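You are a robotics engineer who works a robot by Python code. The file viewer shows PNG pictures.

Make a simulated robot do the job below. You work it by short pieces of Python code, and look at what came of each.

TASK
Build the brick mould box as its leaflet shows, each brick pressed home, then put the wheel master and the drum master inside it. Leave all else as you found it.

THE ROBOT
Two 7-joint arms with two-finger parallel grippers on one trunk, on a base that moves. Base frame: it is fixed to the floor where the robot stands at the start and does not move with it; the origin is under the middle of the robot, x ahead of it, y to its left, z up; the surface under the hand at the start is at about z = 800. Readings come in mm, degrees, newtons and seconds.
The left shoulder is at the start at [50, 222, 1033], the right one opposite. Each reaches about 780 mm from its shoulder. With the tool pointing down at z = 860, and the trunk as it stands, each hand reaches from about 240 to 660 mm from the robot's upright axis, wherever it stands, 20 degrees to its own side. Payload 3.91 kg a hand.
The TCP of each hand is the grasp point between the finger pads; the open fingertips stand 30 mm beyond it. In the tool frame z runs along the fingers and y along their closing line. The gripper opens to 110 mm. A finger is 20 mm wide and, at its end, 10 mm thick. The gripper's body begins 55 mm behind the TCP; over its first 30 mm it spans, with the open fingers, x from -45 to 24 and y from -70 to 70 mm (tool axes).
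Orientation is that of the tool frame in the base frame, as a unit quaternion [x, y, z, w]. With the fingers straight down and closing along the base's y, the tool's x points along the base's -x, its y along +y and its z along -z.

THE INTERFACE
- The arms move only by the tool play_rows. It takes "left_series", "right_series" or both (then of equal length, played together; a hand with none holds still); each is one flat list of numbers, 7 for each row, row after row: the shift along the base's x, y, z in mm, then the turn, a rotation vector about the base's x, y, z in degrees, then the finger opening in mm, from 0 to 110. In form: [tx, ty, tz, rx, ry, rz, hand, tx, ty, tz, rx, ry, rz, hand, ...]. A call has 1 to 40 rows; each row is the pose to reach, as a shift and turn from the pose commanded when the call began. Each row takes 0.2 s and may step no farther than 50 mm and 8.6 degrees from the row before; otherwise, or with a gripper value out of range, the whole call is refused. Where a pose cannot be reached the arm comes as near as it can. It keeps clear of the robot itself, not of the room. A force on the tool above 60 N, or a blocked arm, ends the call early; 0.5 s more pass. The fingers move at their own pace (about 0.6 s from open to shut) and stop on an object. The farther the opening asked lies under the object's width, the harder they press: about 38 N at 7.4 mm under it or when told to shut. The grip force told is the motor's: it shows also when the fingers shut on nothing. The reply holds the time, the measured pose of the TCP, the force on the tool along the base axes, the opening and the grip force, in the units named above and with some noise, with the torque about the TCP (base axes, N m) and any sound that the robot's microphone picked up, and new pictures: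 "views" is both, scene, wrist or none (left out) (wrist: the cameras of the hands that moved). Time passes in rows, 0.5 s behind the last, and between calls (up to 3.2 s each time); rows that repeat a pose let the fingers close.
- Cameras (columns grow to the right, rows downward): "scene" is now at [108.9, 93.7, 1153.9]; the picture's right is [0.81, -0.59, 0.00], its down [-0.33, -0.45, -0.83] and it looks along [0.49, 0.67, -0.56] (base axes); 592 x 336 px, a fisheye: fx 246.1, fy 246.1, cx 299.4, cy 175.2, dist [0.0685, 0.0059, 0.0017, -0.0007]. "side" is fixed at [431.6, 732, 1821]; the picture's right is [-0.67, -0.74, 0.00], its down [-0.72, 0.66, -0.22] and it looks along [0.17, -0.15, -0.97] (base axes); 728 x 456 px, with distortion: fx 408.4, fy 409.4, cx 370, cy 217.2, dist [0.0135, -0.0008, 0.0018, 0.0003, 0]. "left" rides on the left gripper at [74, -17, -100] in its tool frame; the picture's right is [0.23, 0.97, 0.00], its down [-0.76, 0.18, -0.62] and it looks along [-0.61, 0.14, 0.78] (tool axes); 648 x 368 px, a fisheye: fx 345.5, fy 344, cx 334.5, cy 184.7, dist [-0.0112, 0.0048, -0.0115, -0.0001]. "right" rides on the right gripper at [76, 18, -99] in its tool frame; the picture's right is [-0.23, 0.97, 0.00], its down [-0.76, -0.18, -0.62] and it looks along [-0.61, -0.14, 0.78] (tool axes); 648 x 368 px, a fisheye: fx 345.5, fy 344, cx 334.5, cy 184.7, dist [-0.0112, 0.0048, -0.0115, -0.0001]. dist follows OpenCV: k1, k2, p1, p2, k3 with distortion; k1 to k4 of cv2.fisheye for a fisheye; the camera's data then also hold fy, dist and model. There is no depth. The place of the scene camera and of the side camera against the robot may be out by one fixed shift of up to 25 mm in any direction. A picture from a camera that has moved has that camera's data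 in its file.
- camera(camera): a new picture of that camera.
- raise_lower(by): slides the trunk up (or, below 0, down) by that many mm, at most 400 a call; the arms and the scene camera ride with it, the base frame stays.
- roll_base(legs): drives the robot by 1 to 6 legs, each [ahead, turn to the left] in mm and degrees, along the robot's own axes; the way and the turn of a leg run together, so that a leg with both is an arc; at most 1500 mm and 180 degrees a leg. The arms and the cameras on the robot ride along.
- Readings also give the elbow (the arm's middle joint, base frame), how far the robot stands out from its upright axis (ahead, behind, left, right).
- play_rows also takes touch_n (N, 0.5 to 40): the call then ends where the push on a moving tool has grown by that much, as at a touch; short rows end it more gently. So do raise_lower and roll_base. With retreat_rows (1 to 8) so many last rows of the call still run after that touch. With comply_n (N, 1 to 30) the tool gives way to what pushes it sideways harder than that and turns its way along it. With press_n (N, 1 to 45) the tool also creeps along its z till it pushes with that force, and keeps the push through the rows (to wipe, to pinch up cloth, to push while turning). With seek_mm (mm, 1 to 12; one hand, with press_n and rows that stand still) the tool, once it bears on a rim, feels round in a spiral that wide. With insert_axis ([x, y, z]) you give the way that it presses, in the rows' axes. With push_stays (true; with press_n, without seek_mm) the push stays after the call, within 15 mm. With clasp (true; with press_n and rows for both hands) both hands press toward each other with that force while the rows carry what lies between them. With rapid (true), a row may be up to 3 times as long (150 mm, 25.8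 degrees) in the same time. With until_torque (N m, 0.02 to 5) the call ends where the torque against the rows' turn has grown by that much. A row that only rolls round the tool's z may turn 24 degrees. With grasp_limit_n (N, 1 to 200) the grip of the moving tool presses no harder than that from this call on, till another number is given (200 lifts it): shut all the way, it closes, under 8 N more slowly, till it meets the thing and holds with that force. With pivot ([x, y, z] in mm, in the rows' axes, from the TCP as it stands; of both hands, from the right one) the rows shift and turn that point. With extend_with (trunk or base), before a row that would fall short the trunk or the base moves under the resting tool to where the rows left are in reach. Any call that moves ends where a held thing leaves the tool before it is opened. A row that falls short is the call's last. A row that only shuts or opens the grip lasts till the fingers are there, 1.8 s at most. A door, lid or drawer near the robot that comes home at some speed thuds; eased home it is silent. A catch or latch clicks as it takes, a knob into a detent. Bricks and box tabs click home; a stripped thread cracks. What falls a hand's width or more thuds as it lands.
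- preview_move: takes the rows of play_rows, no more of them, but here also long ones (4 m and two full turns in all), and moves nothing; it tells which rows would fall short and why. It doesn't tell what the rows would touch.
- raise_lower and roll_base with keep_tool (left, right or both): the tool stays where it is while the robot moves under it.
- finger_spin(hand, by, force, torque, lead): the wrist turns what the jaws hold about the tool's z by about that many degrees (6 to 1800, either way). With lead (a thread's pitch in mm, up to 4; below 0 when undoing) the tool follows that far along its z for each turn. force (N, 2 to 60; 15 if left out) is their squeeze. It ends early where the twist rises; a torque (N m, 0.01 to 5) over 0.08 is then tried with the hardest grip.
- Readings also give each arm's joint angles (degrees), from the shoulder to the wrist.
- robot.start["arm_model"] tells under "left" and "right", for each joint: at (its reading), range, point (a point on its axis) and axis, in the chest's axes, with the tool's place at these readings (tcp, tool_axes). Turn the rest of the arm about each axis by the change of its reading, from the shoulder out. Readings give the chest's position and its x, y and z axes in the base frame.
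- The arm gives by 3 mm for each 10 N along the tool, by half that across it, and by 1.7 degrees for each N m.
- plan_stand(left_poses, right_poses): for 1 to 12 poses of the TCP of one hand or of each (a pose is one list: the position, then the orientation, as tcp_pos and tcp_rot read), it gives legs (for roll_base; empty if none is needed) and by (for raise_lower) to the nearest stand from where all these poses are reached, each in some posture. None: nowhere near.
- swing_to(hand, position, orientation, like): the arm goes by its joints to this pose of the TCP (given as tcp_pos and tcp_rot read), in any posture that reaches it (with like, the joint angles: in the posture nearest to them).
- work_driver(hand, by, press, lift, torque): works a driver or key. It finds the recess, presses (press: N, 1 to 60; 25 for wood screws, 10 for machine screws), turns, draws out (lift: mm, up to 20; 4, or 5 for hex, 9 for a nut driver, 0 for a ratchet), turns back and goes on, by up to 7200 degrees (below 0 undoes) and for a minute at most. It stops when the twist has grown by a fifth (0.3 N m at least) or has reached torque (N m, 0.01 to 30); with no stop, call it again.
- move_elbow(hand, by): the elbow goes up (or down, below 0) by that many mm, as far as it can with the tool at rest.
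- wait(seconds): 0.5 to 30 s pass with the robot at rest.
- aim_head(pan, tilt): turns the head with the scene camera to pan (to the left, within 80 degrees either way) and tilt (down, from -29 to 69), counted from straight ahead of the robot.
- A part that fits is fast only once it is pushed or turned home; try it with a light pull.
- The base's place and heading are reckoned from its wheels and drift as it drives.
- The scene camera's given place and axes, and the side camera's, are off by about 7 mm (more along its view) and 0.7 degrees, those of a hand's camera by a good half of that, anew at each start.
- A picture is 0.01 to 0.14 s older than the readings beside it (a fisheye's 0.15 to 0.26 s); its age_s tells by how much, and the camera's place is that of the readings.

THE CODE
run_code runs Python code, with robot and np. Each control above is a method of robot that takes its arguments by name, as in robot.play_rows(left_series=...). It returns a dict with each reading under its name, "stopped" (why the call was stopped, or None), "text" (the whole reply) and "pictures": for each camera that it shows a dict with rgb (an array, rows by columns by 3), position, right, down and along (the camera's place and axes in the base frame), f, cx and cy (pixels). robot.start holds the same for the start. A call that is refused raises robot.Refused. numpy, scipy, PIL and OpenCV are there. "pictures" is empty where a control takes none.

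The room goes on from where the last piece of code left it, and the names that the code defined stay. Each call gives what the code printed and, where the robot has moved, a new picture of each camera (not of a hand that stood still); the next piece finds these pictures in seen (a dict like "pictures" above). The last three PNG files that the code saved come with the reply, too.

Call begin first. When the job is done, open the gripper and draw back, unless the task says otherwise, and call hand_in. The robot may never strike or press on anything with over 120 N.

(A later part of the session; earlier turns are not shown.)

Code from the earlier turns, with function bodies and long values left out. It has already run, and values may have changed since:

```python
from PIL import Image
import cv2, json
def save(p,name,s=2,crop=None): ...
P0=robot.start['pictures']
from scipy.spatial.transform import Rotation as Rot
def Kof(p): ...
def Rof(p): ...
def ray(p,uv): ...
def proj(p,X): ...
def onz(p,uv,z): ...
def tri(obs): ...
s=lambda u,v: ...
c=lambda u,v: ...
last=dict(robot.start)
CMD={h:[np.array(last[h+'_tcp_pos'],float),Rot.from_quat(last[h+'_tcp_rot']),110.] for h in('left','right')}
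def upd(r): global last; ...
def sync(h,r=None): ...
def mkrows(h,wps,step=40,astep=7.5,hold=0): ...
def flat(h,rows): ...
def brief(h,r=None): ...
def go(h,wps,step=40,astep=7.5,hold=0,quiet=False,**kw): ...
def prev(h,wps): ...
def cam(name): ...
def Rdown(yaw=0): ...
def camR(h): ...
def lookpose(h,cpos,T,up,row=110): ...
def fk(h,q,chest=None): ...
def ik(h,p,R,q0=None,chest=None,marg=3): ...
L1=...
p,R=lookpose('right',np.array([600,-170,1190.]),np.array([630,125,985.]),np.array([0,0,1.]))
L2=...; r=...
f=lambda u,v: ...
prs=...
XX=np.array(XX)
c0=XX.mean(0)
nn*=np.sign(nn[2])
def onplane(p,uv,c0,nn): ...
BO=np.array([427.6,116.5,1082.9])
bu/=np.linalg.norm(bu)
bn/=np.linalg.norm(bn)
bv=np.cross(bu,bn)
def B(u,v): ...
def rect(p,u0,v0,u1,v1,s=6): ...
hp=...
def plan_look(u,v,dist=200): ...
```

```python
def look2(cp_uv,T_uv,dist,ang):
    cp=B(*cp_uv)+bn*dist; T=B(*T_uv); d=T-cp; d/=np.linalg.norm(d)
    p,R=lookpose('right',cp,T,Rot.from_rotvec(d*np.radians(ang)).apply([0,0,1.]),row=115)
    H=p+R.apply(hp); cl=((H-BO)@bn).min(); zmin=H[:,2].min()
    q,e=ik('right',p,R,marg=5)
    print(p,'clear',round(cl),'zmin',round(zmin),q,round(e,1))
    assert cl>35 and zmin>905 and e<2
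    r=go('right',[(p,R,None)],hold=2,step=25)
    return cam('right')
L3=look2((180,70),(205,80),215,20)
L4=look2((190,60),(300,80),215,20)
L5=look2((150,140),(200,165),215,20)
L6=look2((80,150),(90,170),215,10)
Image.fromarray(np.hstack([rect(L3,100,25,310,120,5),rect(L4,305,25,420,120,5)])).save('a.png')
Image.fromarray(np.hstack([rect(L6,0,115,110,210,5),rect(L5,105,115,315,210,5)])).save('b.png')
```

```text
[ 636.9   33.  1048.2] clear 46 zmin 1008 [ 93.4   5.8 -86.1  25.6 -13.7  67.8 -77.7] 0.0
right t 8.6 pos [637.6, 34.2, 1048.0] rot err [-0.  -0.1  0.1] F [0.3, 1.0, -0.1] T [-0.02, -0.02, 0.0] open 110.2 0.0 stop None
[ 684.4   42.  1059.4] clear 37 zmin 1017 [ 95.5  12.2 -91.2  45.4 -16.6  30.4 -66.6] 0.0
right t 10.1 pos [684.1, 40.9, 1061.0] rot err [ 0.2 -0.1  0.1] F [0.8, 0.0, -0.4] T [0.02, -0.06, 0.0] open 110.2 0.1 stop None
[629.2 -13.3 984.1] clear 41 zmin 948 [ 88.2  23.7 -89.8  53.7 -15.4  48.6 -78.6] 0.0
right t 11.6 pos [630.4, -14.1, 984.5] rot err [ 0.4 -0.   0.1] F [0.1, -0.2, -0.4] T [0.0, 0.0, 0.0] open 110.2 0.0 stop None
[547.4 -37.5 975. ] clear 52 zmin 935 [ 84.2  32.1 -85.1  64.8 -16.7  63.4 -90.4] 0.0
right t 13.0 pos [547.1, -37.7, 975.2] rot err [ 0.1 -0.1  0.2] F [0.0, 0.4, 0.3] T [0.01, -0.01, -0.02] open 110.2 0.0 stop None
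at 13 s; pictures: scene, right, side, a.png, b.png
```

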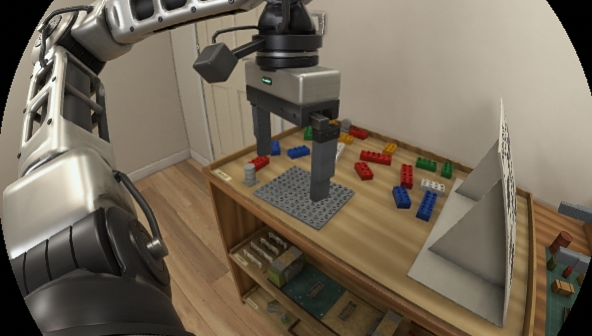

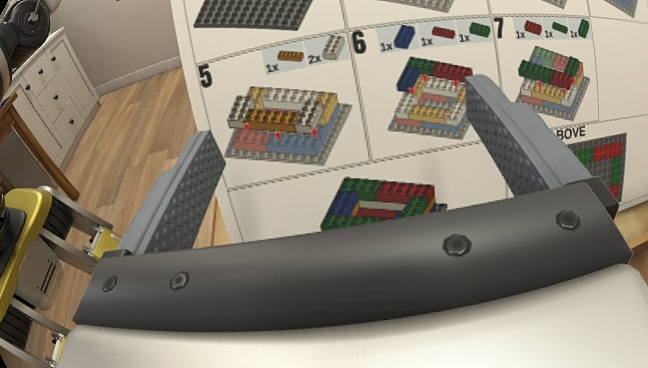

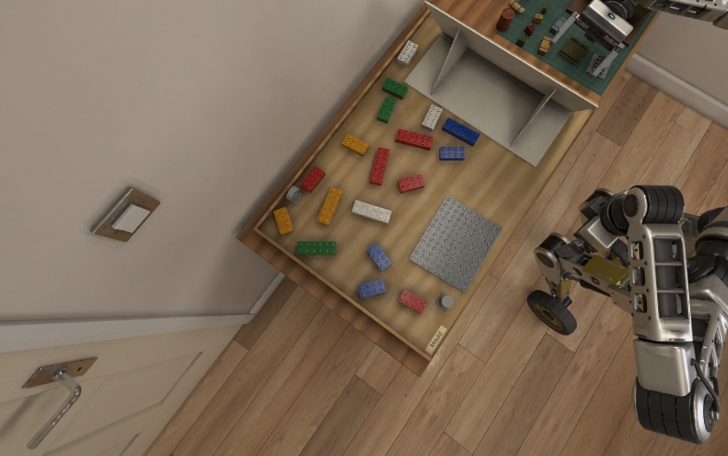

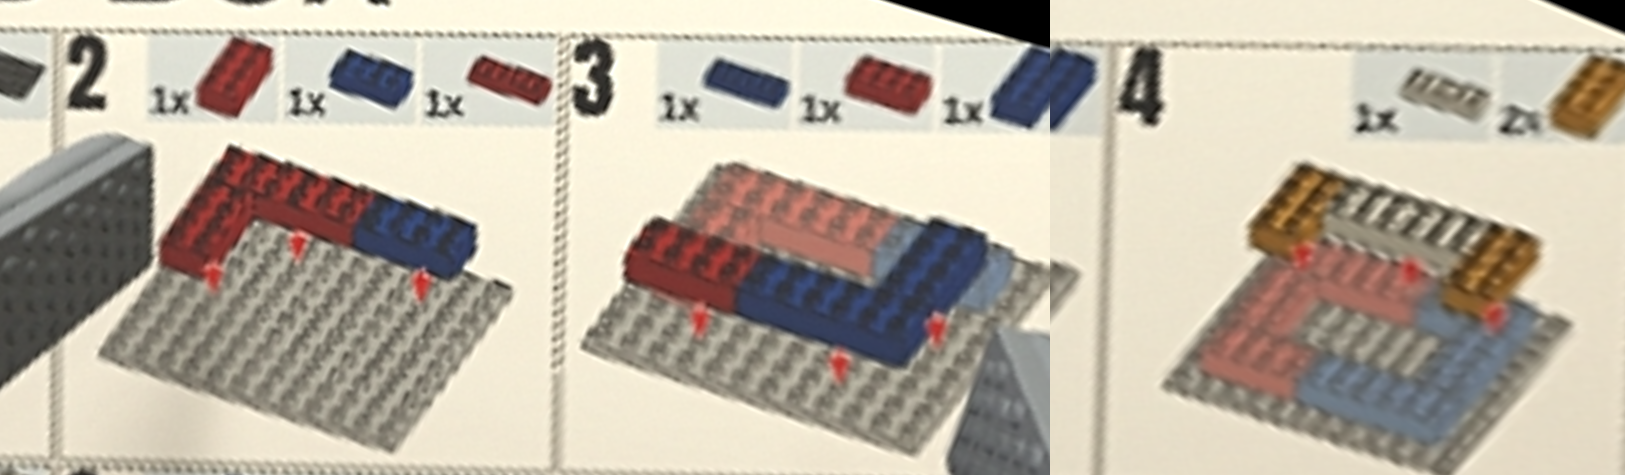

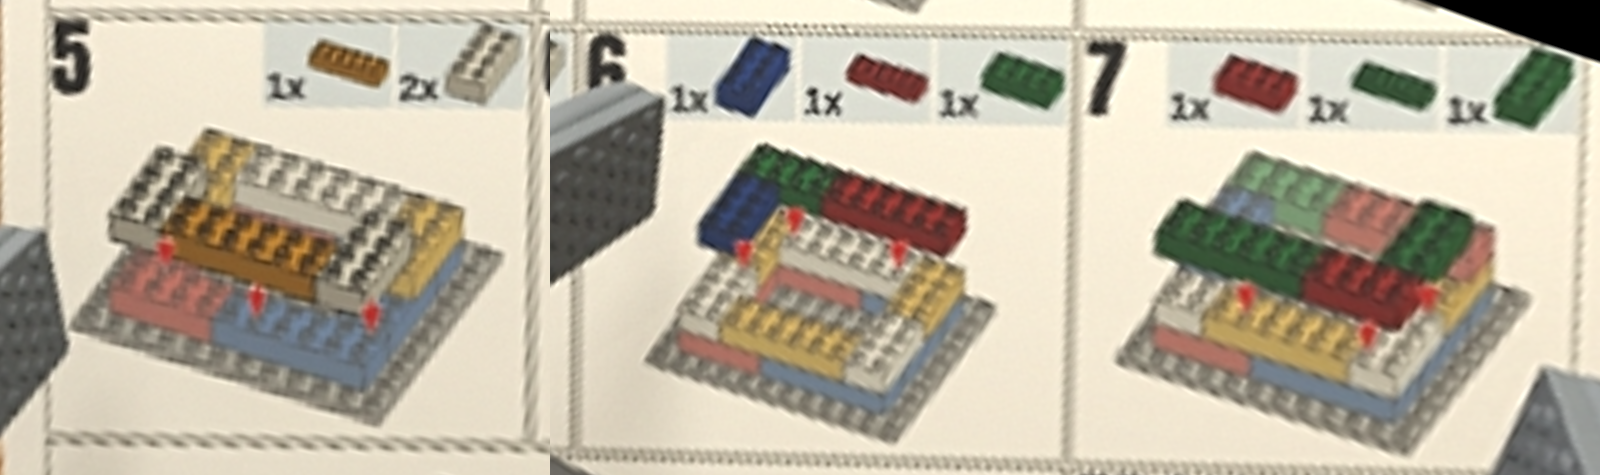

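```python
r=go('right',[(CMD['right'][0]+bn*100+[0,0,30],None,None)])
r=prev('right',[([400,-220,1080],None,None),([230,-250,1050],Rdown(0),None)])
if 'short' not in r['text']:
    r=go('right',[([400,-220,1080],None,None),([230,-250,1050],Rdown(0),None)],hold=1)
print(r['text'])
S=cam('side')
for z in (0,80,160): print(onz(S,[(553,313),(530,300),(575,330),(615,250)],z))
br={'W4a':(564,157),'G4a':(525,264),'G4b':(500,328),'W4b':(637,350),'B6':(722,394),'R6a':(583,417),'B4a':(696,459),'Y4a':(407,434),'R6b':(479,497),'R4a':(573,549),'R4b':(279,537),'wheel':(224,586),'Y6':(330,617),'W6':(456,633),'Y4b':(190,662),'G6':(289,744),'B4b':(477,769),'B4c':(456,866),'R4c':(578,903),'drum':(676,904)}
tn=np.array([0.978,0.208,0]); tl=np.array([-0.208,0.978,0])
for k,v in br.items():
    X=onz(S,[s(*v)],810)[0]; print(k,X,'depth',round(X@tn-394),'lat',round(X@tl))
```

```text
right t 14.2 pos [570.3, -121.7, 1057.2] rot err [ 0.1 -0.   0.2] F [-0.1, 0.3, 0.4] T [-0.01, 0.01, 0.0] open 110.2 0.0 stop None
every row is in reach
right t 18.5 pos [229.4, -249.0, 1049.7] rot err [-0.3 -0.2  0.1] F [0.1, -0.4, 0.6] T [0.01, -0.01, 0.04] open 110.2 0.1 stop None
time: 18.5
left_tcp_pos: [267.0, 302.8, 1034.8]
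left_tcp_rot: [0.0, 1.0, 0.0, 0.0]
left_contact_force: [0.4, 0.0, -0.3]
left_torque: [-0.01, 0.04, 0.01]
left_opening: 110.1
left_finger_force: 0.0
left_joint angles: [8.8, 116.9, 22.1, 127.0, -49.7, 96.3, -137.4]
left_elbow: [49.7, 482.4, 1178.7]
right_tcp_pos: [229.4, -249.0, 1049.7]
right_tcp_rot: [-0.001, 1.0, -0.003, 0.002]
right_contact_force: [0.1, -0.4, 0.6]
right_torque: [0.01, -0.01, 0.04]
right_opening: 110.2
right_finger_force: 0.1
right_joint angles: [119.0, 68.9, -68.8, 132.9, -46.2, 115.3, -103.9]
right_elbow: [154.8, -491.5, 1106.2]
right joints allow a turn about the tool's z of: [290.0, -60.0]
trunk travel left (down, up): [-280.0, 203.0]
robot x, y, heading: [0.3, -2.4, 0.1]
stands out: [315.0, 293.0, 558.0, 558.0]
chest position: [-0.1, 0.3, 1037.3]
chest axes: [[1.0, 0.0, 0.0001], [0.0, 1.0, -0.0001], [-0.0001, 0.0001, 1.0]]
head pan, tilt: [53.7, 33.7]
[[-105.3  151.     0. ]
 [  -1.7  183.9    0. ]
 [-215.2  134.3    0. ]
 [-106.7 -258.     0. ]]
[[ -81.7  176.6   80. ]
 [  17.3  208.    80. ]
 [-186.8  160.6   80. ]
 [ -83.  -214.5   80. ]]
[[ -58.1  202.1  160. ]
 [  36.3  232.1  160. ]
 [-158.4  186.9  160. ]
 [ -59.4 -171.   160. ]]
W4a [880.5 180.1 810. ] depth 505 lat -7
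G4a [824.6 282.  810. ] depth 471 lat 104
G4b [793.3 342.1 810. ] depth 453 lat 170
W4b [694.8 265.9 810. ] depth 341 lat 115
B6 [613.6 239.7 810. ] depth 256 lat 107
R6a [680.9 346.1 810. ] depth 344 lat 197
B4a [585.6 300.  810. ] depth 241 lat 172
Y4a [773.8 472.  810. ] depth 461 lat 301
R6b [687.9 464.7 810. ] depth 375 lat 311
R4a [598.4 436.7 810. ] depth 282 lat 303
R4b [777.5 617.3 810. ] depth 495 lat 442
wheel [775.8 680.7 810. ] depth 506 lat 504
Y6 [694.  631.5 810. ] depth 416 lat 473
W6 [611.4 561.6 810. ] depth 321 lat 422
Y4b [744.  744.6 810. ] depth 489 lat 573
G6 [634.8 728.2 810. ] depth 378 lat 580
B4b [514.2 626.6 810. ] depth 239 lat 506
B4c [467.6 692.7 810. ] depth 207 lat 580
R4c [379.7 639.5 810. ] depth 110 lat 546
drum [326.  581.5 810. ] depth 46 lat 501
at 19 s; pictures: scene, right, side
```

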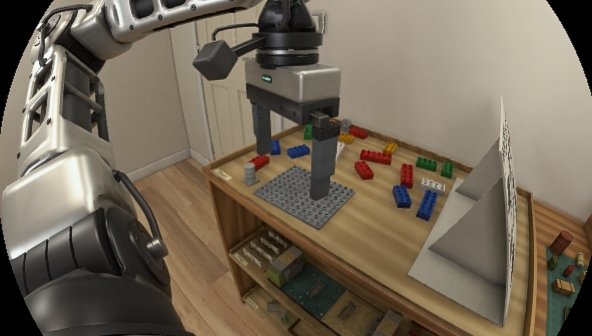

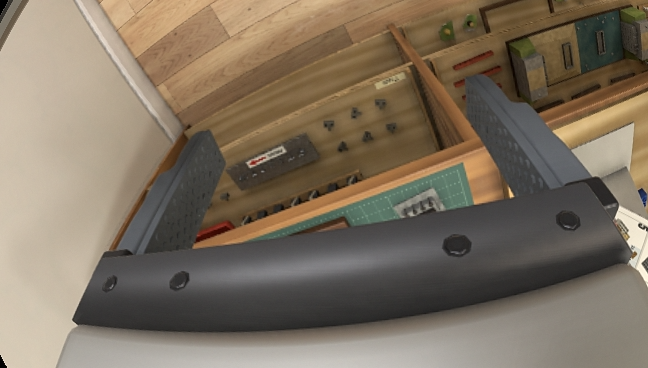

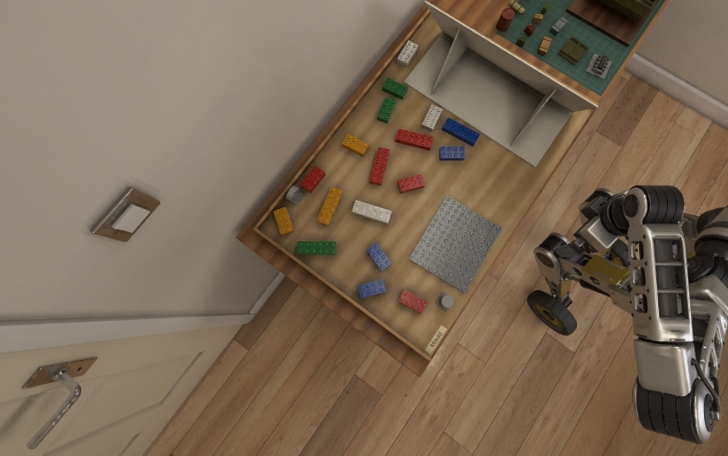

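```python
ims=[]
HV={}
for pan,tilt in [(-75,45),(0,69),(75,55),(-20,30)]:
    r=upd(robot.aim_head(pan=pan,tilt=tilt)); HV[(pan,tilt)]=r['pictures']['scene']; ims.append(r['pictures']['scene']['rgb'])
save(np.vstack([np.hstack(ims[:2]),np.hstack(ims[2:])]),'a.png',1.4)
print(onz(S,[(680,105),(630,75),(250,315),(100,345)],0))
```

```text
[[  143.1 -1034.      0. ]
 [  409.1  -983.     -0. ]
 [  769.5  1126.6     0. ]
 [ 1101.7  1670.3     0. ]]
at 27 s; pictures: scene, side, a.png
```

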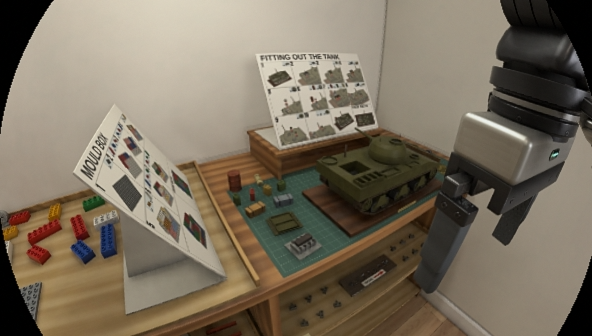

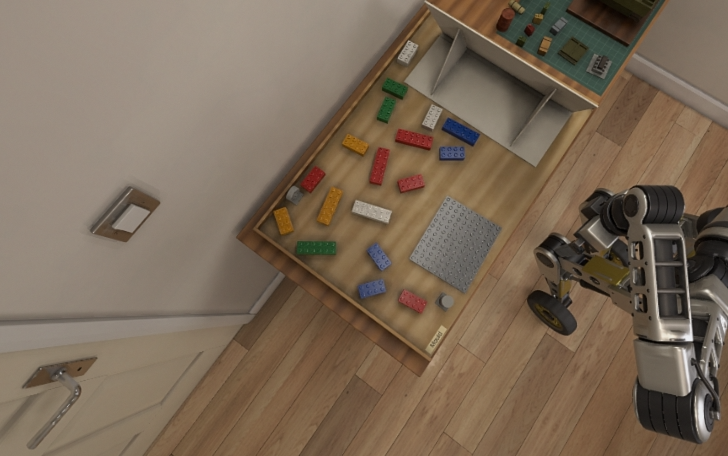

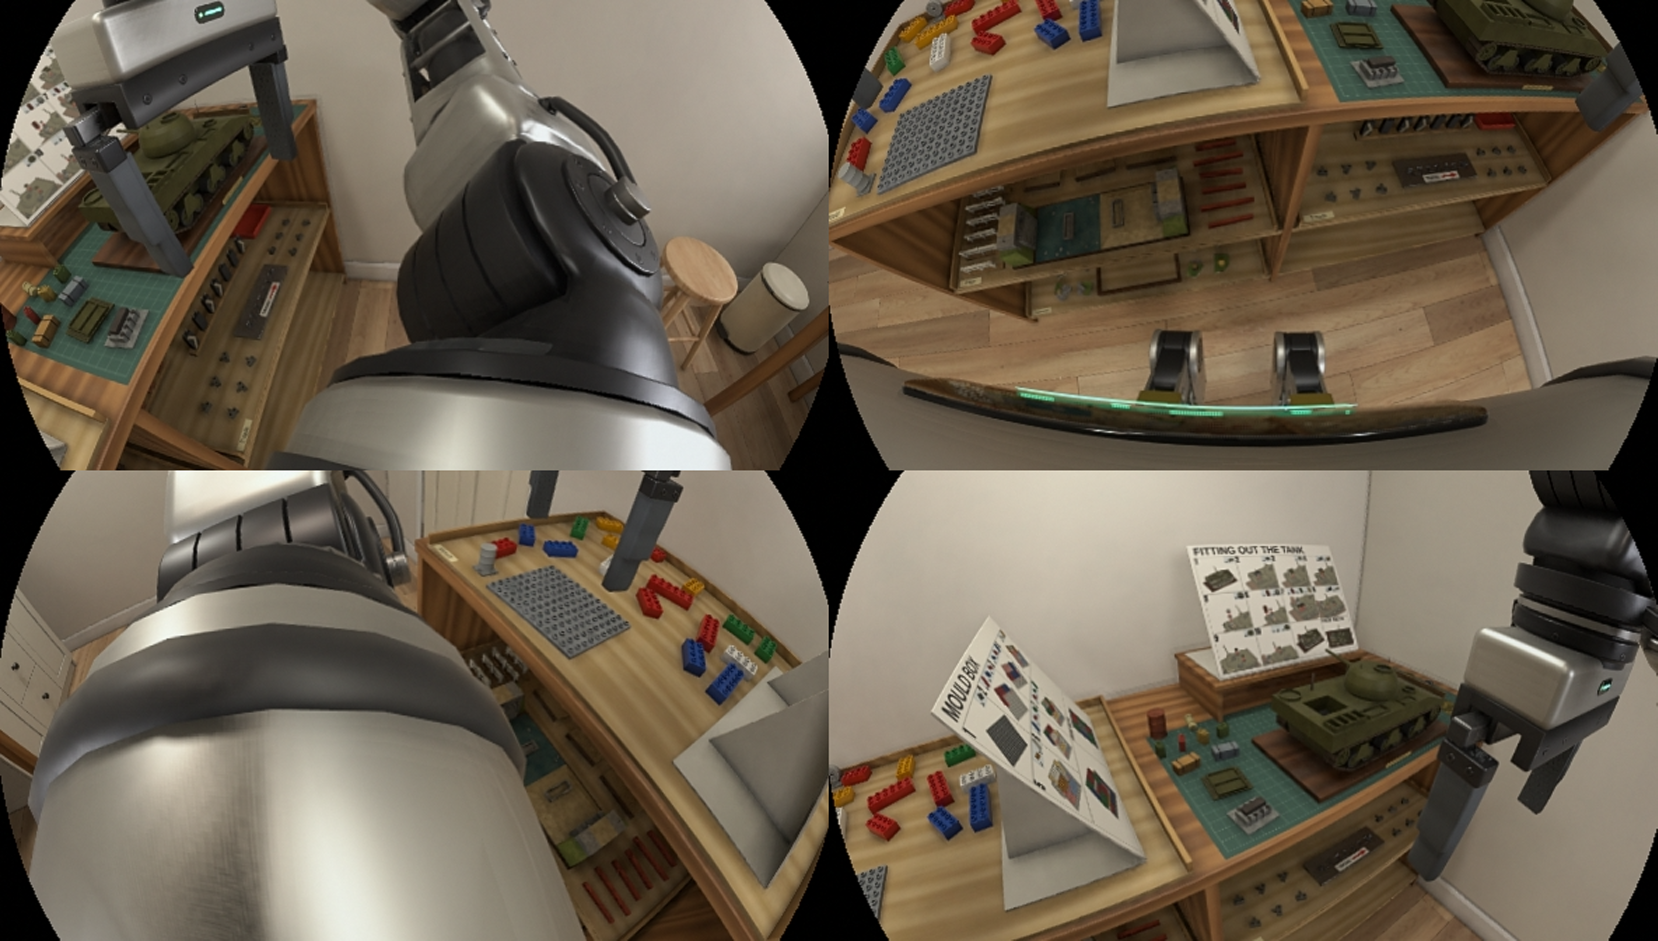

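```python
H0=HV[(0,69)]
print(tri([(H0,(247,240)),(S,(545,248))]))
print(tri([(H0,(336,240)),(S,(598,198))]))
for h,sg in(('left',1),('right',-1)):
    w=[([200,sg*420,1050],Rdown(sg*30),None),([50,sg*560,1050],Rdown(sg*70),None)]
    print(ik(h,np.array(w[1][0],float),w[1][1]))
    prev(h,w)
```

```text
(array([181. , 144.1, 421.8]), [array([ 0.3, -0.7]), array([0.2, 0.6])])
(array([180.9, -97. , 465.4]), [array([ 1.1, -2. ]), array([0.4, 1.7])])
(array([  71.1,  144. ,  -51. ,  103.4,  -67.3,  112. , -140.9]), np.float64(2.565962304766691))
every row is in reach
(array([  71.1,  144. ,  -51. ,  103.3,  -67.3,  112. , -141. ]), np.float64(2.3924898367800096))
right hand would fall short: row 1, 2, 3, 4 (row 1: joint 1, 6 at its end (1 is at the shoulder); short by 31.0 mm and 5.0 degrees; another posture of the arm reaches the last pose; with extend_with the robot looks for a place from which the rows are in reach)
at 27 s; pictures: scene, side
```

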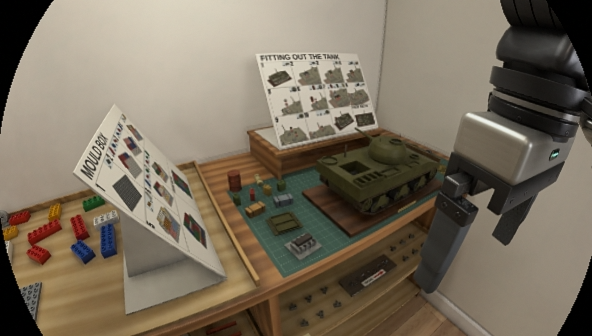

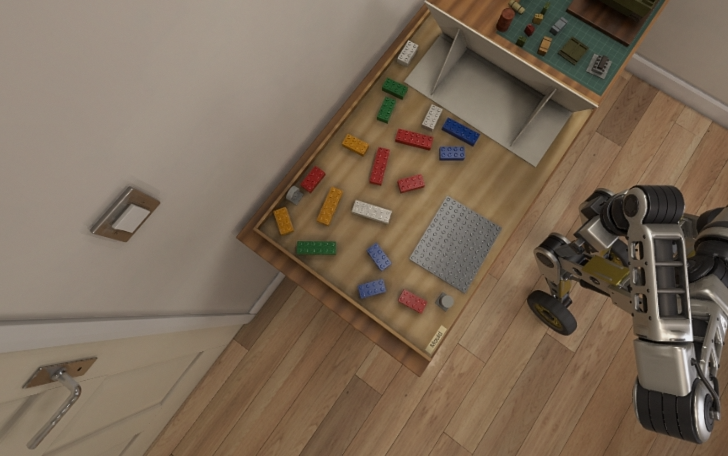

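```python
print('leg',onz(L6,[(78,197),(100,100),(60,170)],0))
Hm=HV[(-75,45)]
print('stool,bin,leg',onz(Hm,[(690/1.4,368/1.4),(745/1.4,350/1.4),(695/1.4,415/1.4),(790/1.4,392/1.4)],0))
r=go('left',[([200,420,1050],Rdown(30),None),([60,560,1050],Rdown(70),None)])
ql=r['left_joint angles']; print(ql)
P,R,_=fk('right',ql); print(P,R.as_quat().round(2).tolist())
r=upd(robot.swing_to(hand='right',position=[float(x) for x in P],orientation=[float(x) for x in R.as_quat()],like=ql)); sync('right')
print(r['text'])
```

```text
leg [[-1186.2   766.9     0. ]
 [-1791.3  1858.7     0. ]
 [-1617.4  1016.8     0. ]]
stool,bin,leg [[ -875.7  -807.3     0. ]
 [-1224.3  -936.9     0. ]
 [ -859.7  -604.4     0. ]
 [-1442.4  -742.9     0. ]]
left t 29.3 pos [59.5, 561.2, 1050.7] rot err [-0.  -0.2  0.2] F [-0.2, 1.1, -0.2] T [-0.01, 0.01, 0.06] open 110.1 0.1 stop None
[68.4, 144.6, -51.1, 103.2, -65.6, 109.6, -140.7]
[  58.2 -561.1 1049.7] [0.58, 0.82, 0.0, 0.0]
time: 32.4
left_tcp_pos: [59.8, 561.3, 1051.0]
left_tcp_rot: [-0.574, 0.819, 0.001, 0.0]
left_contact_force: [-0.9, -1.2, -0.7]
left_torque: [-0.01, 0.01, 0.0]
left_opening: 110.1
left_finger_force: 0.1
left_joint angles: [68.3, 144.6, -51.1, 103.4, -65.7, 109.5, -140.8]
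left_elbow: [-164.0, 406.9, 1138.0]
right_tcp_pos: [57.5, -561.0, 1050.5]
right_tcp_rot: [0.575, 0.818, 0.002, 0.0]
right_contact_force: [0.0, -0.2, 1.4]
right_torque: [0.01, 0.01, -0.03]
right_opening: 110.2
right_finger_force: 0.0
right_joint angles: [69.0, 144.2, -51.1, 103.1, -65.9, 110.3, -140.5]
right_elbow: [-162.2, -409.4, 1130.6]
trunk travel left (down, up): [-280.0, 203.0]
robot x, y, heading: [0.3, -2.4, 0.1]
stands out: [293.0, 293.0, 609.0, 609.0]
chest position: [-0.3, 0.2, 1037.3]
chest axes: [[1.0, 0.0, 0.0], [0.0, 1.0, 0.0001], [0.0, -0.0001, 1.0]]
head pan, tilt: [-20.1, 30.0]
at 32 s; pictures: scene, right, left, side
```

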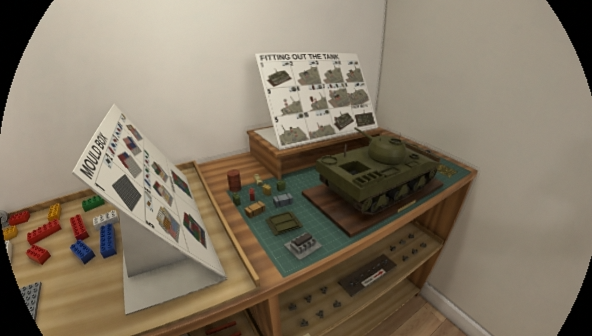

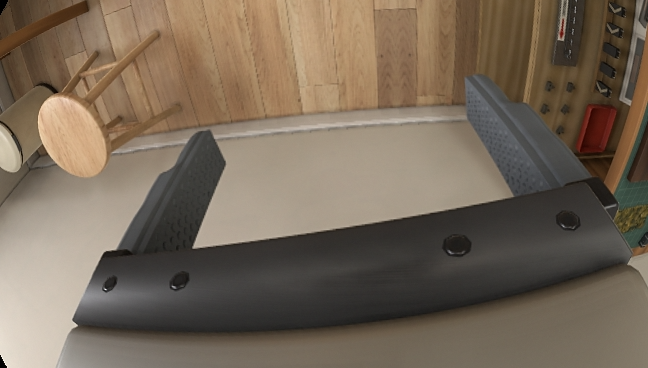

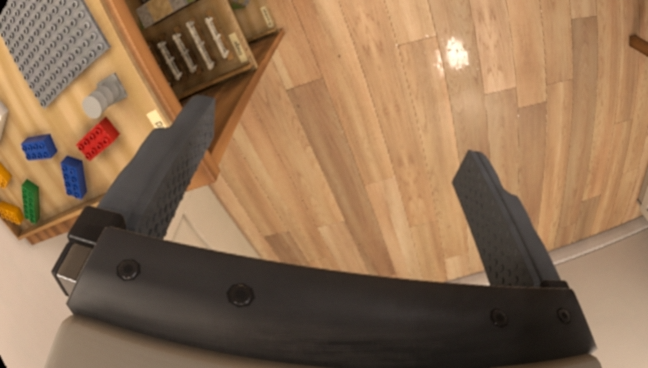

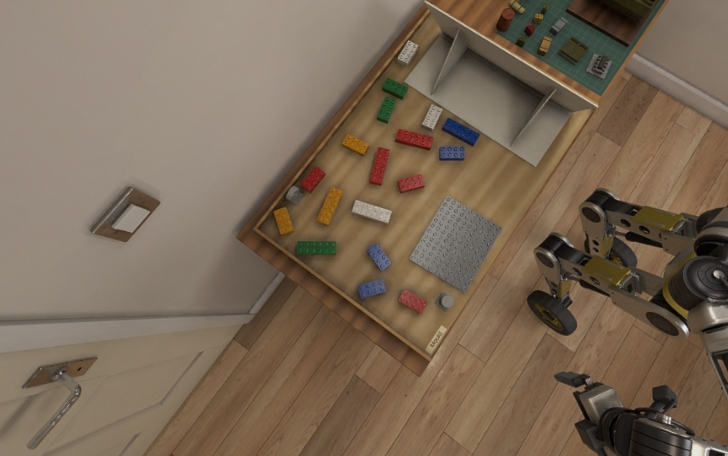

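```python
LA=cam('left')
q=[10,-3,0,30,0,0,0]
P,R,pts=fk('right',q); print(P,pts)
for q in ([0,-3,0,60,0,0,0],[0,5,0,20,0,0,0],[20,-5,-40,100,0,0,0],[20,-5,40,100,0,0,0],[40,-10,-60,100,0,60,0]):
    P,R,pts=fk('right',q); print(q,P,pts[3],pts[5])
```

```text
[ 412.8 -184.1  369.6] [[  49.7 -157.6 1037.3]
 [  49.7 -222.  1037.3]
 [  65.2 -217.4  949.4]
 [ 121.  -206.5  748. ]
 [ 164.9 -201.7  664.7]
 [ 290.7 -192.9  514.9]
 [ 326.  -190.4  472.9]]
[0, -3, 0, 60, 0, 0, 0] [ 473.6 -192.9  484.1] [  69.7 -206.5  740.1] [ 309.1 -198.   578.9]
[0, 5, 0, 20, 0, 0, 0] [ 214.3 -287.6  286.5] [  69.7 -248.   740.8] [ 149.4 -272.1  464.4]
[20, -5, -40, 100, 0, 0, 0] [475.8 114.9 973.4] [ 165.1 -183.3  765. ] [356.   -2.1 883.6]
[20, -5, 40, 100, 0, 0, 0] [ 494.8 -518.   921.3] [ 165.9 -208.9  762.8] [ 367.7 -395.4  851.2]
[40, -10, -60, 100, 0, 60, 0] [ 212.4  110.7 1132.7] [ 243.8 -153.3  821.5] [306.9  86.3 969.7]
at 32 s; pictures: none, as the robot has not moved
```

```python
save(LA,'a.png',4,(0,0,320,260))
save(P0['left'],'b.png',4,(320,60,648,280))
```

```text
at 32 s; pictures: a.png, b.png
```

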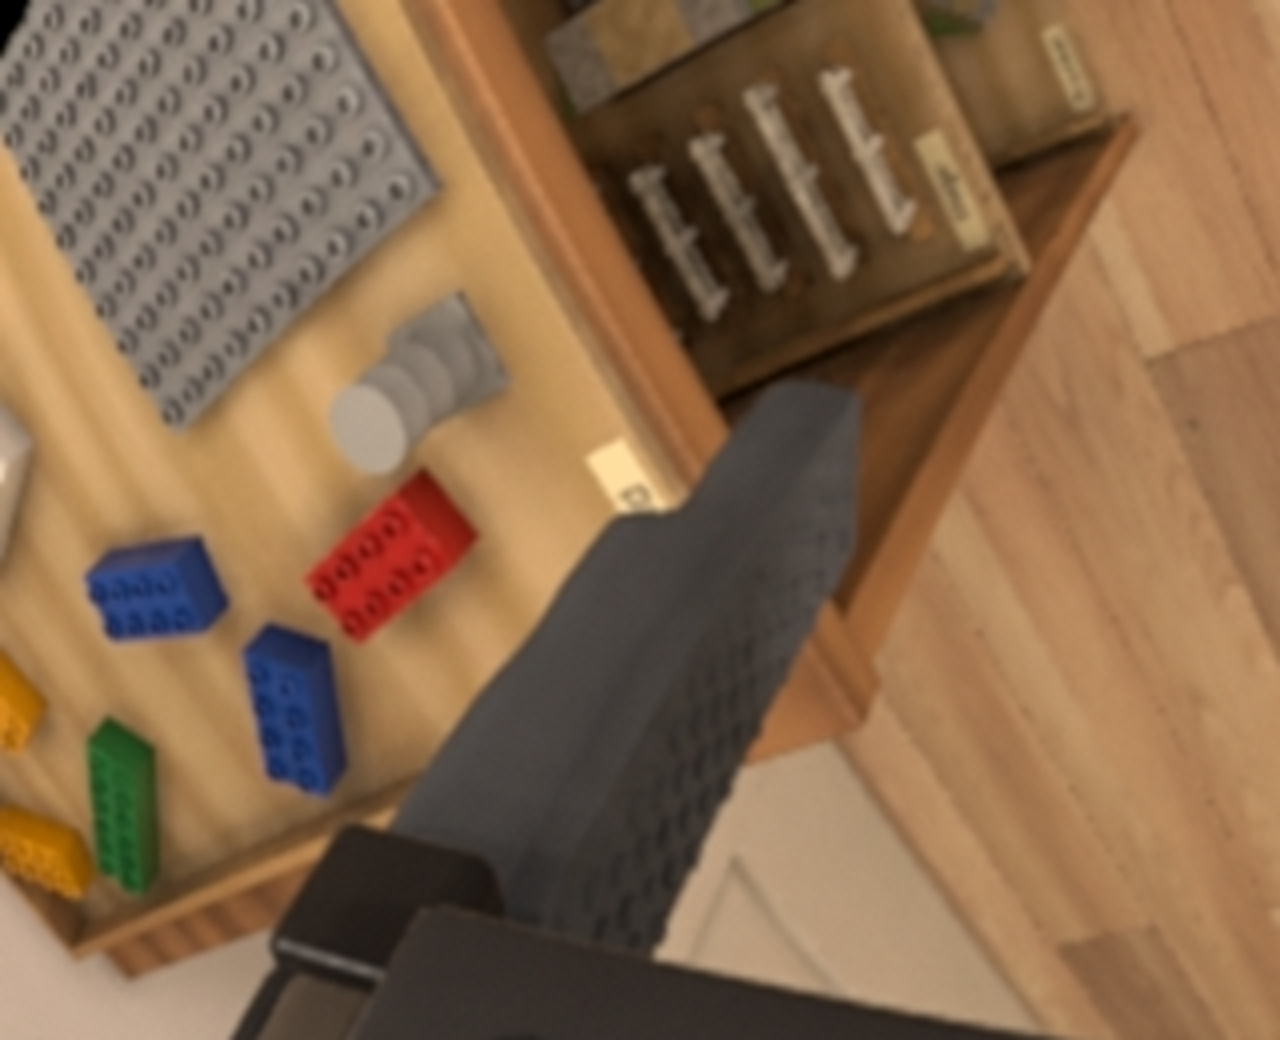

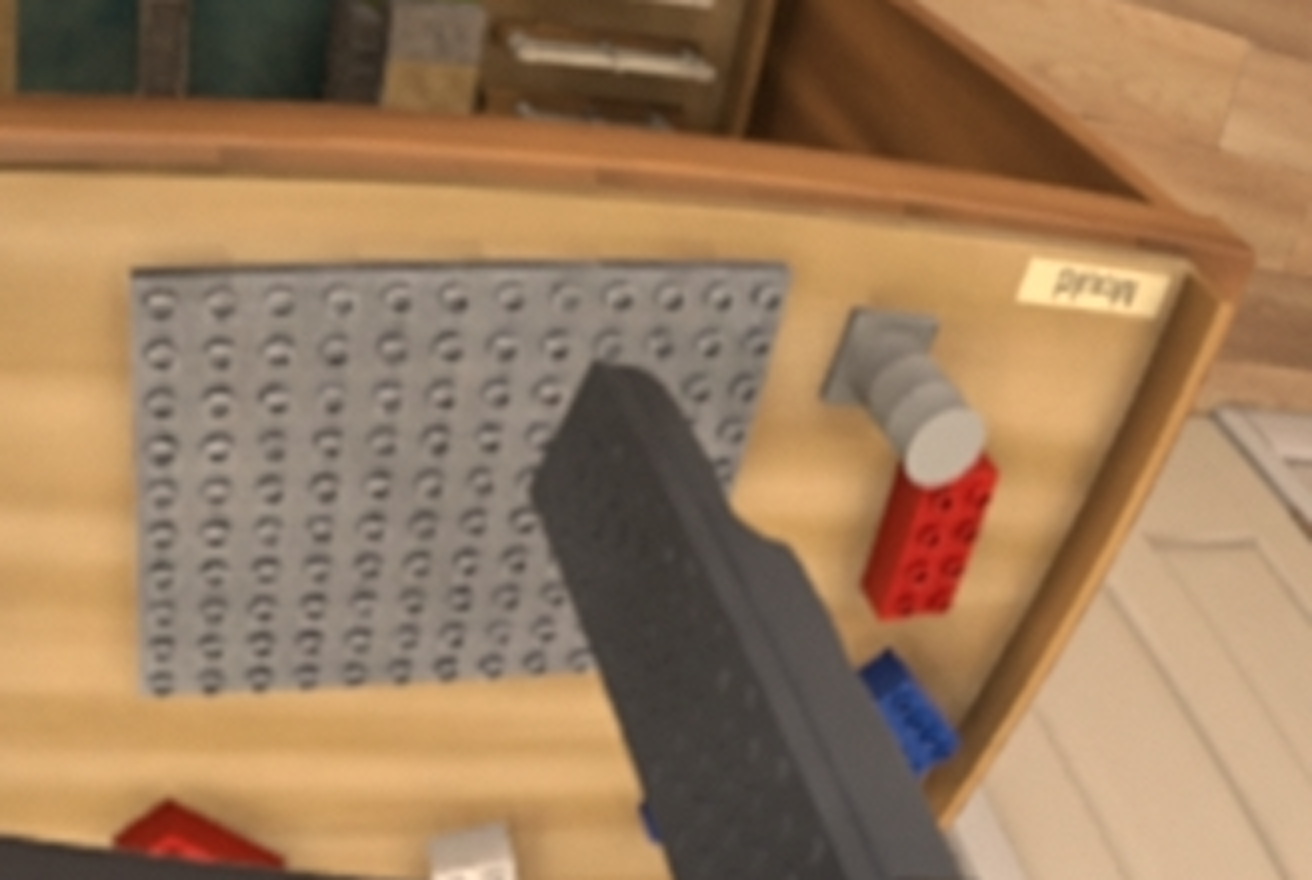

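```python
a=lambda u,v:((u+.5)/4-.5,(v+.5)/4-.5)
b=lambda u,v:(320+(u+.5)/4-.5,60+(v+.5)/4-.5)
PL=P0['left']
print('plate corner',tri([(LA,a(440,186)),(PL,b(789,264))]))
print('drum top',tri([(LA,a(370,430)),(PL,b(944,446))]))
print('table corner top',tri([(LA,a(862,722)),(PL,b(1252,255))]))
print('foot',onz(LA,[a(1135,120)],0))
print('shelf',tri([(LA,a(1028,270)),(HV[(0,69)],((952-829)/1.4,285/1.4))]))
E=onz(PL,[b(0,143),b(400,148),b(800,180),b(1100,223)],800);print(E,E@tn)
E=onz(PL,[(40,112),(100,107)],800);print(E,E@tn)
E=onz(PL,[b(133,270),b(789,264),b(143,695)],808);print(E,E@tn,E@tl)
E=onz(LA,[(500,268),(648,220)],0);print('left wall',E,E@tl)
```

```text
plate corner (array([307.1, 524.5, 817.5]), [array([-0. ,  0.1]), array([-0.1, -0.1])])
drum top (array([329. , 577.3, 859.2]), [array([0.1, 0. ]), array([-0.1,  0.1])])
table corner top (array([242.3, 737.8, 800.7]), [array([-0.2,  0.4]), array([-0.2, -0.4])])
foot [[249.8 723.3   0. ]]
shelf (array([248.9, 701.7, 457. ]), [array([-2.9,  0.9]), array([0. , 1.9])])
[[339.2 302.7 800. ]
 [314.3 406.  800. ]
 [287.1 527.3 800. ]
 [260.3 651.7 800. ]] [394.7 391.8 390.4 390.1]
[[419.2 -87.3 800. ]
 [398.3  33.1 800. ]] [391.9 396.4]
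[[364.3 344.8 808. ]
 [310.6 531.9 808. ]
 [523.3 391.2 808. ]] [428.  414.4 593.1] [261.5 455.5 273.7]
left wall [[ -762.1  2169.6     0. ]
 [-2005.1  1985.5     0. ]] [2280.4 2358.9]
at 32 s; pictures: none, as the robot has not moved
```

```python
def after_base(r):
    upd(r); sync('left'); sync('right')
    print(r['stopped'],r['time'],r['robot x, y, heading'],r['stands out'],r['chest position'],r['left_tcp_pos'],r['right_tcp_pos'])
    x,y,hd=r['robot x, y, heading']; print('d',round(np.dot([x,y,0],tn)-392),'l',round(np.dot([x,y,0],tl)),'heading off parallel',round(hd+77.9,1))
after_base(robot.raise_lower(by=150))
after_base(robot.roll_base(legs=[[-40,0]]))
after_base(robot.roll_base(legs=[[0,-88]]))
r=upd(robot.aim_head(pan=40,tilt=55))
```

```text
None 34.7 [0.3, -2.4, 0.1] [293.0, 293.0, 609.0, 609.0] [-1.1, 0.0, 1187.5] [58.7, 562.7, 1198.8] [58.2, -561.5, 1198.9]
d -392 l -2 heading off parallel 78.0
None 36.1 [-41.9, 1.1, -0.1] [293.0, 293.0, 609.0, 609.0] [-38.5, -0.5, 1188.4] [19.8, 561.4, 1199.8] [18.4, -562.0, 1198.8]
d -433 l 10 heading off parallel 77.8
None 40.0 [-44.1, -0.9, -84.1] [293.0, 293.0, 609.0, 609.0] [-39.0, -0.5, 1188.4] [524.2, -3.6, 1199.5] [-592.2, -112.2, 1199.5]
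d -435 l 8 heading off parallel -6.2
at 42 s; pictures: scene, right, left, side
```

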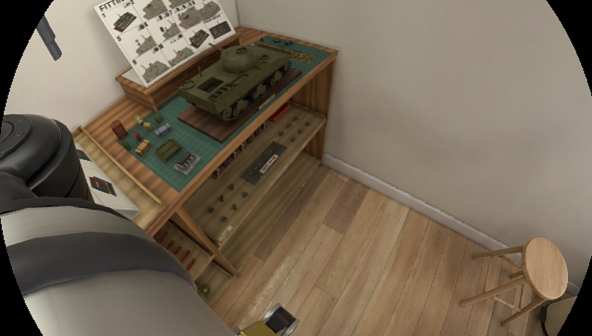

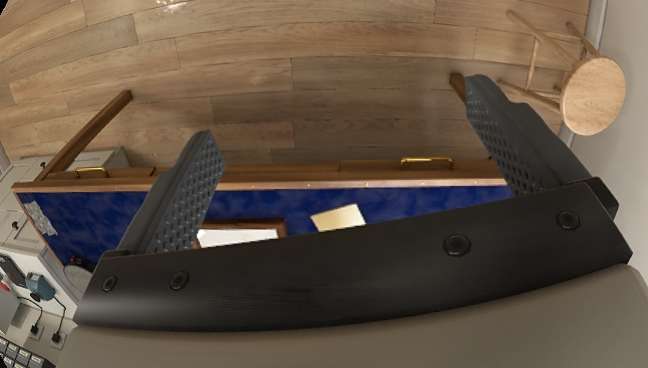

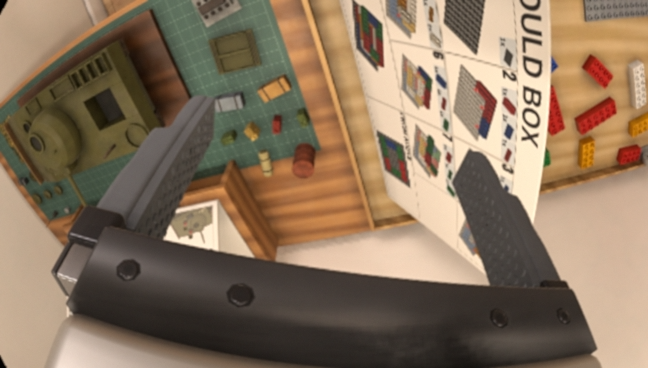

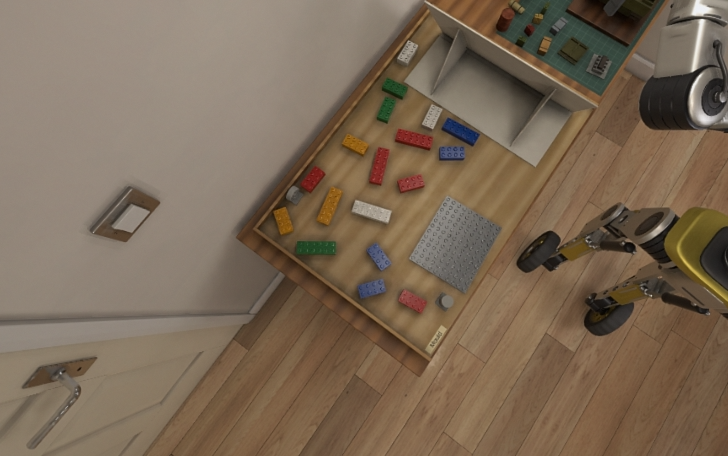

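```python
LB=seen['left']
print(onz(LB,[(584,21),(648,19)],817)@np.c_[tn,tl])
after_base(robot.roll_base(legs=[[-40,-4]]))
after_base(robot.roll_base(legs=[[-280,0]]))
print(last['chest axes'])
```

```text
[[576.5 287.9]
 [566.5 466.2]]
None 43.0 [-44.3, 36.7, -88.4] [293.0, 293.0, 609.0, 609.0] [-41.9, 37.7, 1186.6] [520.9, -4.4, 1199.0] [-600.9, -37.8, 1198.0]
d -428 l 45 heading off parallel -10.5
None 45.3 [-49.2, 316.3, -87.9] [293.0, 293.0, 609.0, 609.0] [-50.2, 318.5, 1187.9] [514.8, 278.2, 1200.5] [-610.0, 240.7, 1199.1]
d -374 l 320 heading off parallel -10.0
[[0.0352, -0.9994, 0.0003], [0.9994, 0.0352, 0.0], [0.0, 0.0003, 1.0]]
at 45 s; pictures: scene, right, left, side
```

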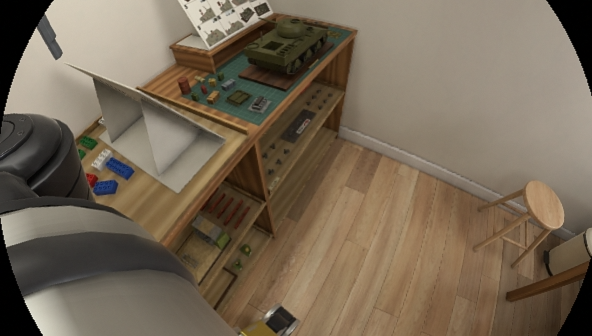

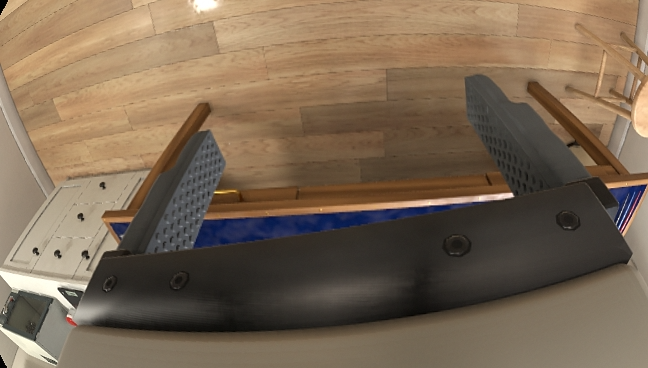

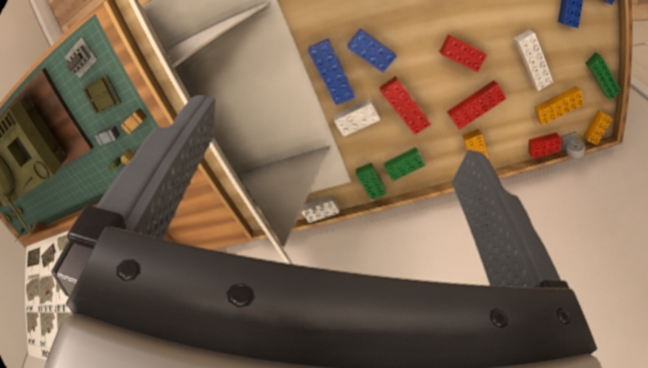

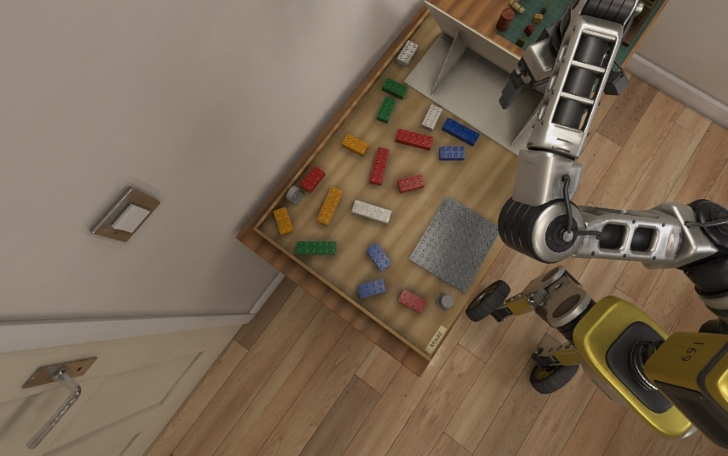

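```python
def loc(x,y,z):
    c=np.array(last['chest position']); A=np.array(last['chest axes']).T
    p=c+A@np.array([x,y,0.]); p[2]=z; return p
def hdg():
    A=last['chest axes']; return np.degrees(np.arctan2(A[0][1],A[0][0]))
def toloc(X):
    c=np.array(last['chest position']); A=np.array(last['chest axes']).T
    X=np.array(X,float).reshape(-1,3); Y=(X-c)@A; Y[:,2]=X[:,2]; return Y
w=[(loc(200,420,1200),Rdown(hdg()+30),None),(loc(200,370,1190),Rdown(hdg()+0),None)]
r=prev('left',w)
if 'short' not in r['text']:
    r=go('left',w,hold=2); print(r['left_joint angles'])
    LC=cam('left'); save(LC,'a.png',2)
```

```text
every row is in reach
left t 48.0 pos [325.1, 131.2, 1189.6] rot err [-0.1 -0.2  0.1] F [-0.1, 0.8, -0.3] T [-0.02, -0.03, 0.0] open 110.1 0.1 stop None
[51.8, 118.8, -15.7, 130.0, -50.1, 106.0, -151.2]
at 48 s; pictures: scene, left, side, a.png
```

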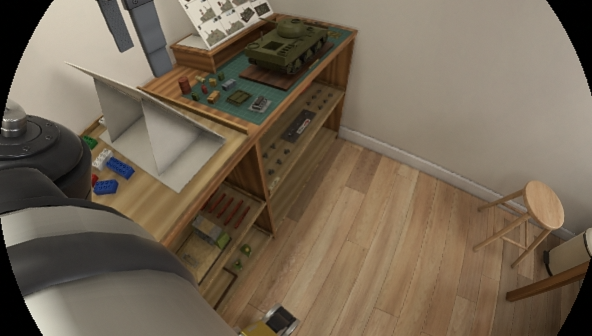

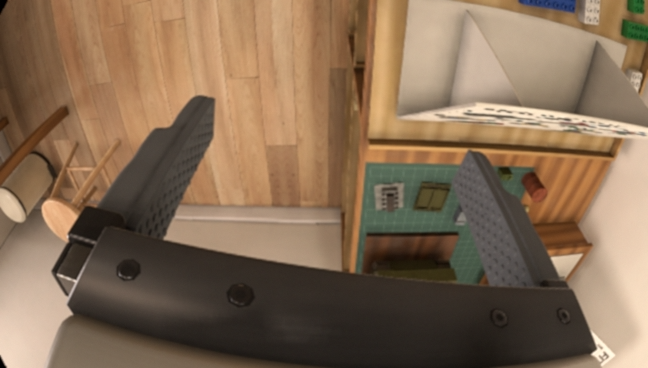

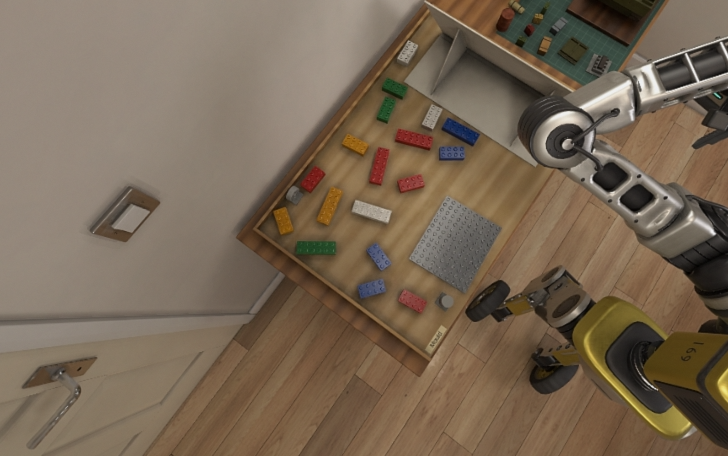

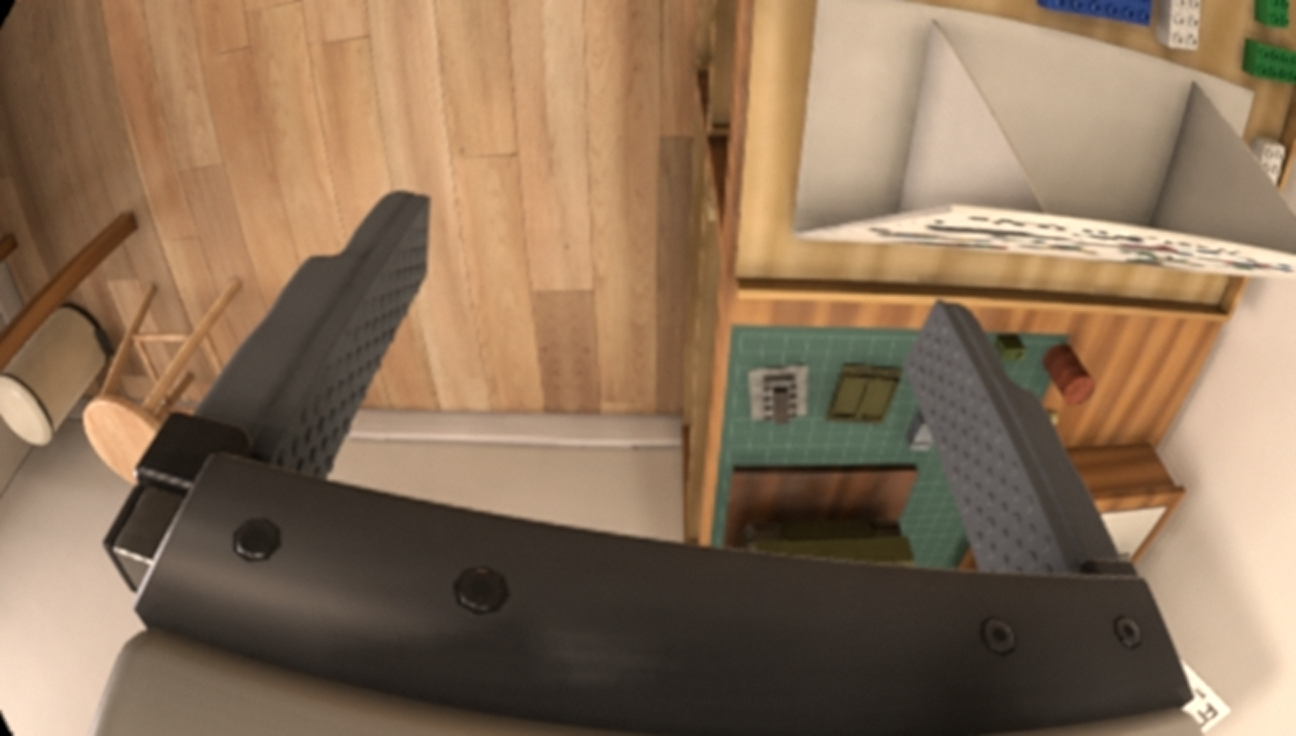

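```python
def edge(p,uv):
    E=toloc(onz(p,uv,800)); k=np.polyfit(E[:,0],E[:,1],1)
    print(E,'edge at local y',round(k[1]*np.cos(np.arctan(k[0])),1),'angle',round(np.degrees(np.arctan(k[0])),2))
    Ew=onz(p,uv,800); print(Ew@tn)
edge(LC,[(739/2,5/2),(731/2,150/2),(721/2,300/2),(700/2,540/2)])
```

```text
[[184.2 416.9 800. ]
 [293.1 440.6 800. ]
 [425.3 469.3 800. ]
 [749.6 537.5 800. ]] edge at local y 369.7 angle 12.03
[395.7 400.2 405.5 416.5]
at 48 s; pictures: none, as the robot has not moved
```

```python
after_base(robot.roll_base(legs=[[-40,3],[-250,0]]))
LD=cam('left'); save(LD,'a.png',2)
```

```text
None 50.6 [-75.3, 608.1, -84.7] [293.0, 293.0, 558.0, 609.0] [-74.8, 606.4, 1187.2] [310.4, 439.8, 1189.7] [-629.0, 499.2, 1198.6]
d -339 l 610 heading off parallel -6.8
at 51 s; pictures: scene, right, left, side, a.png
```

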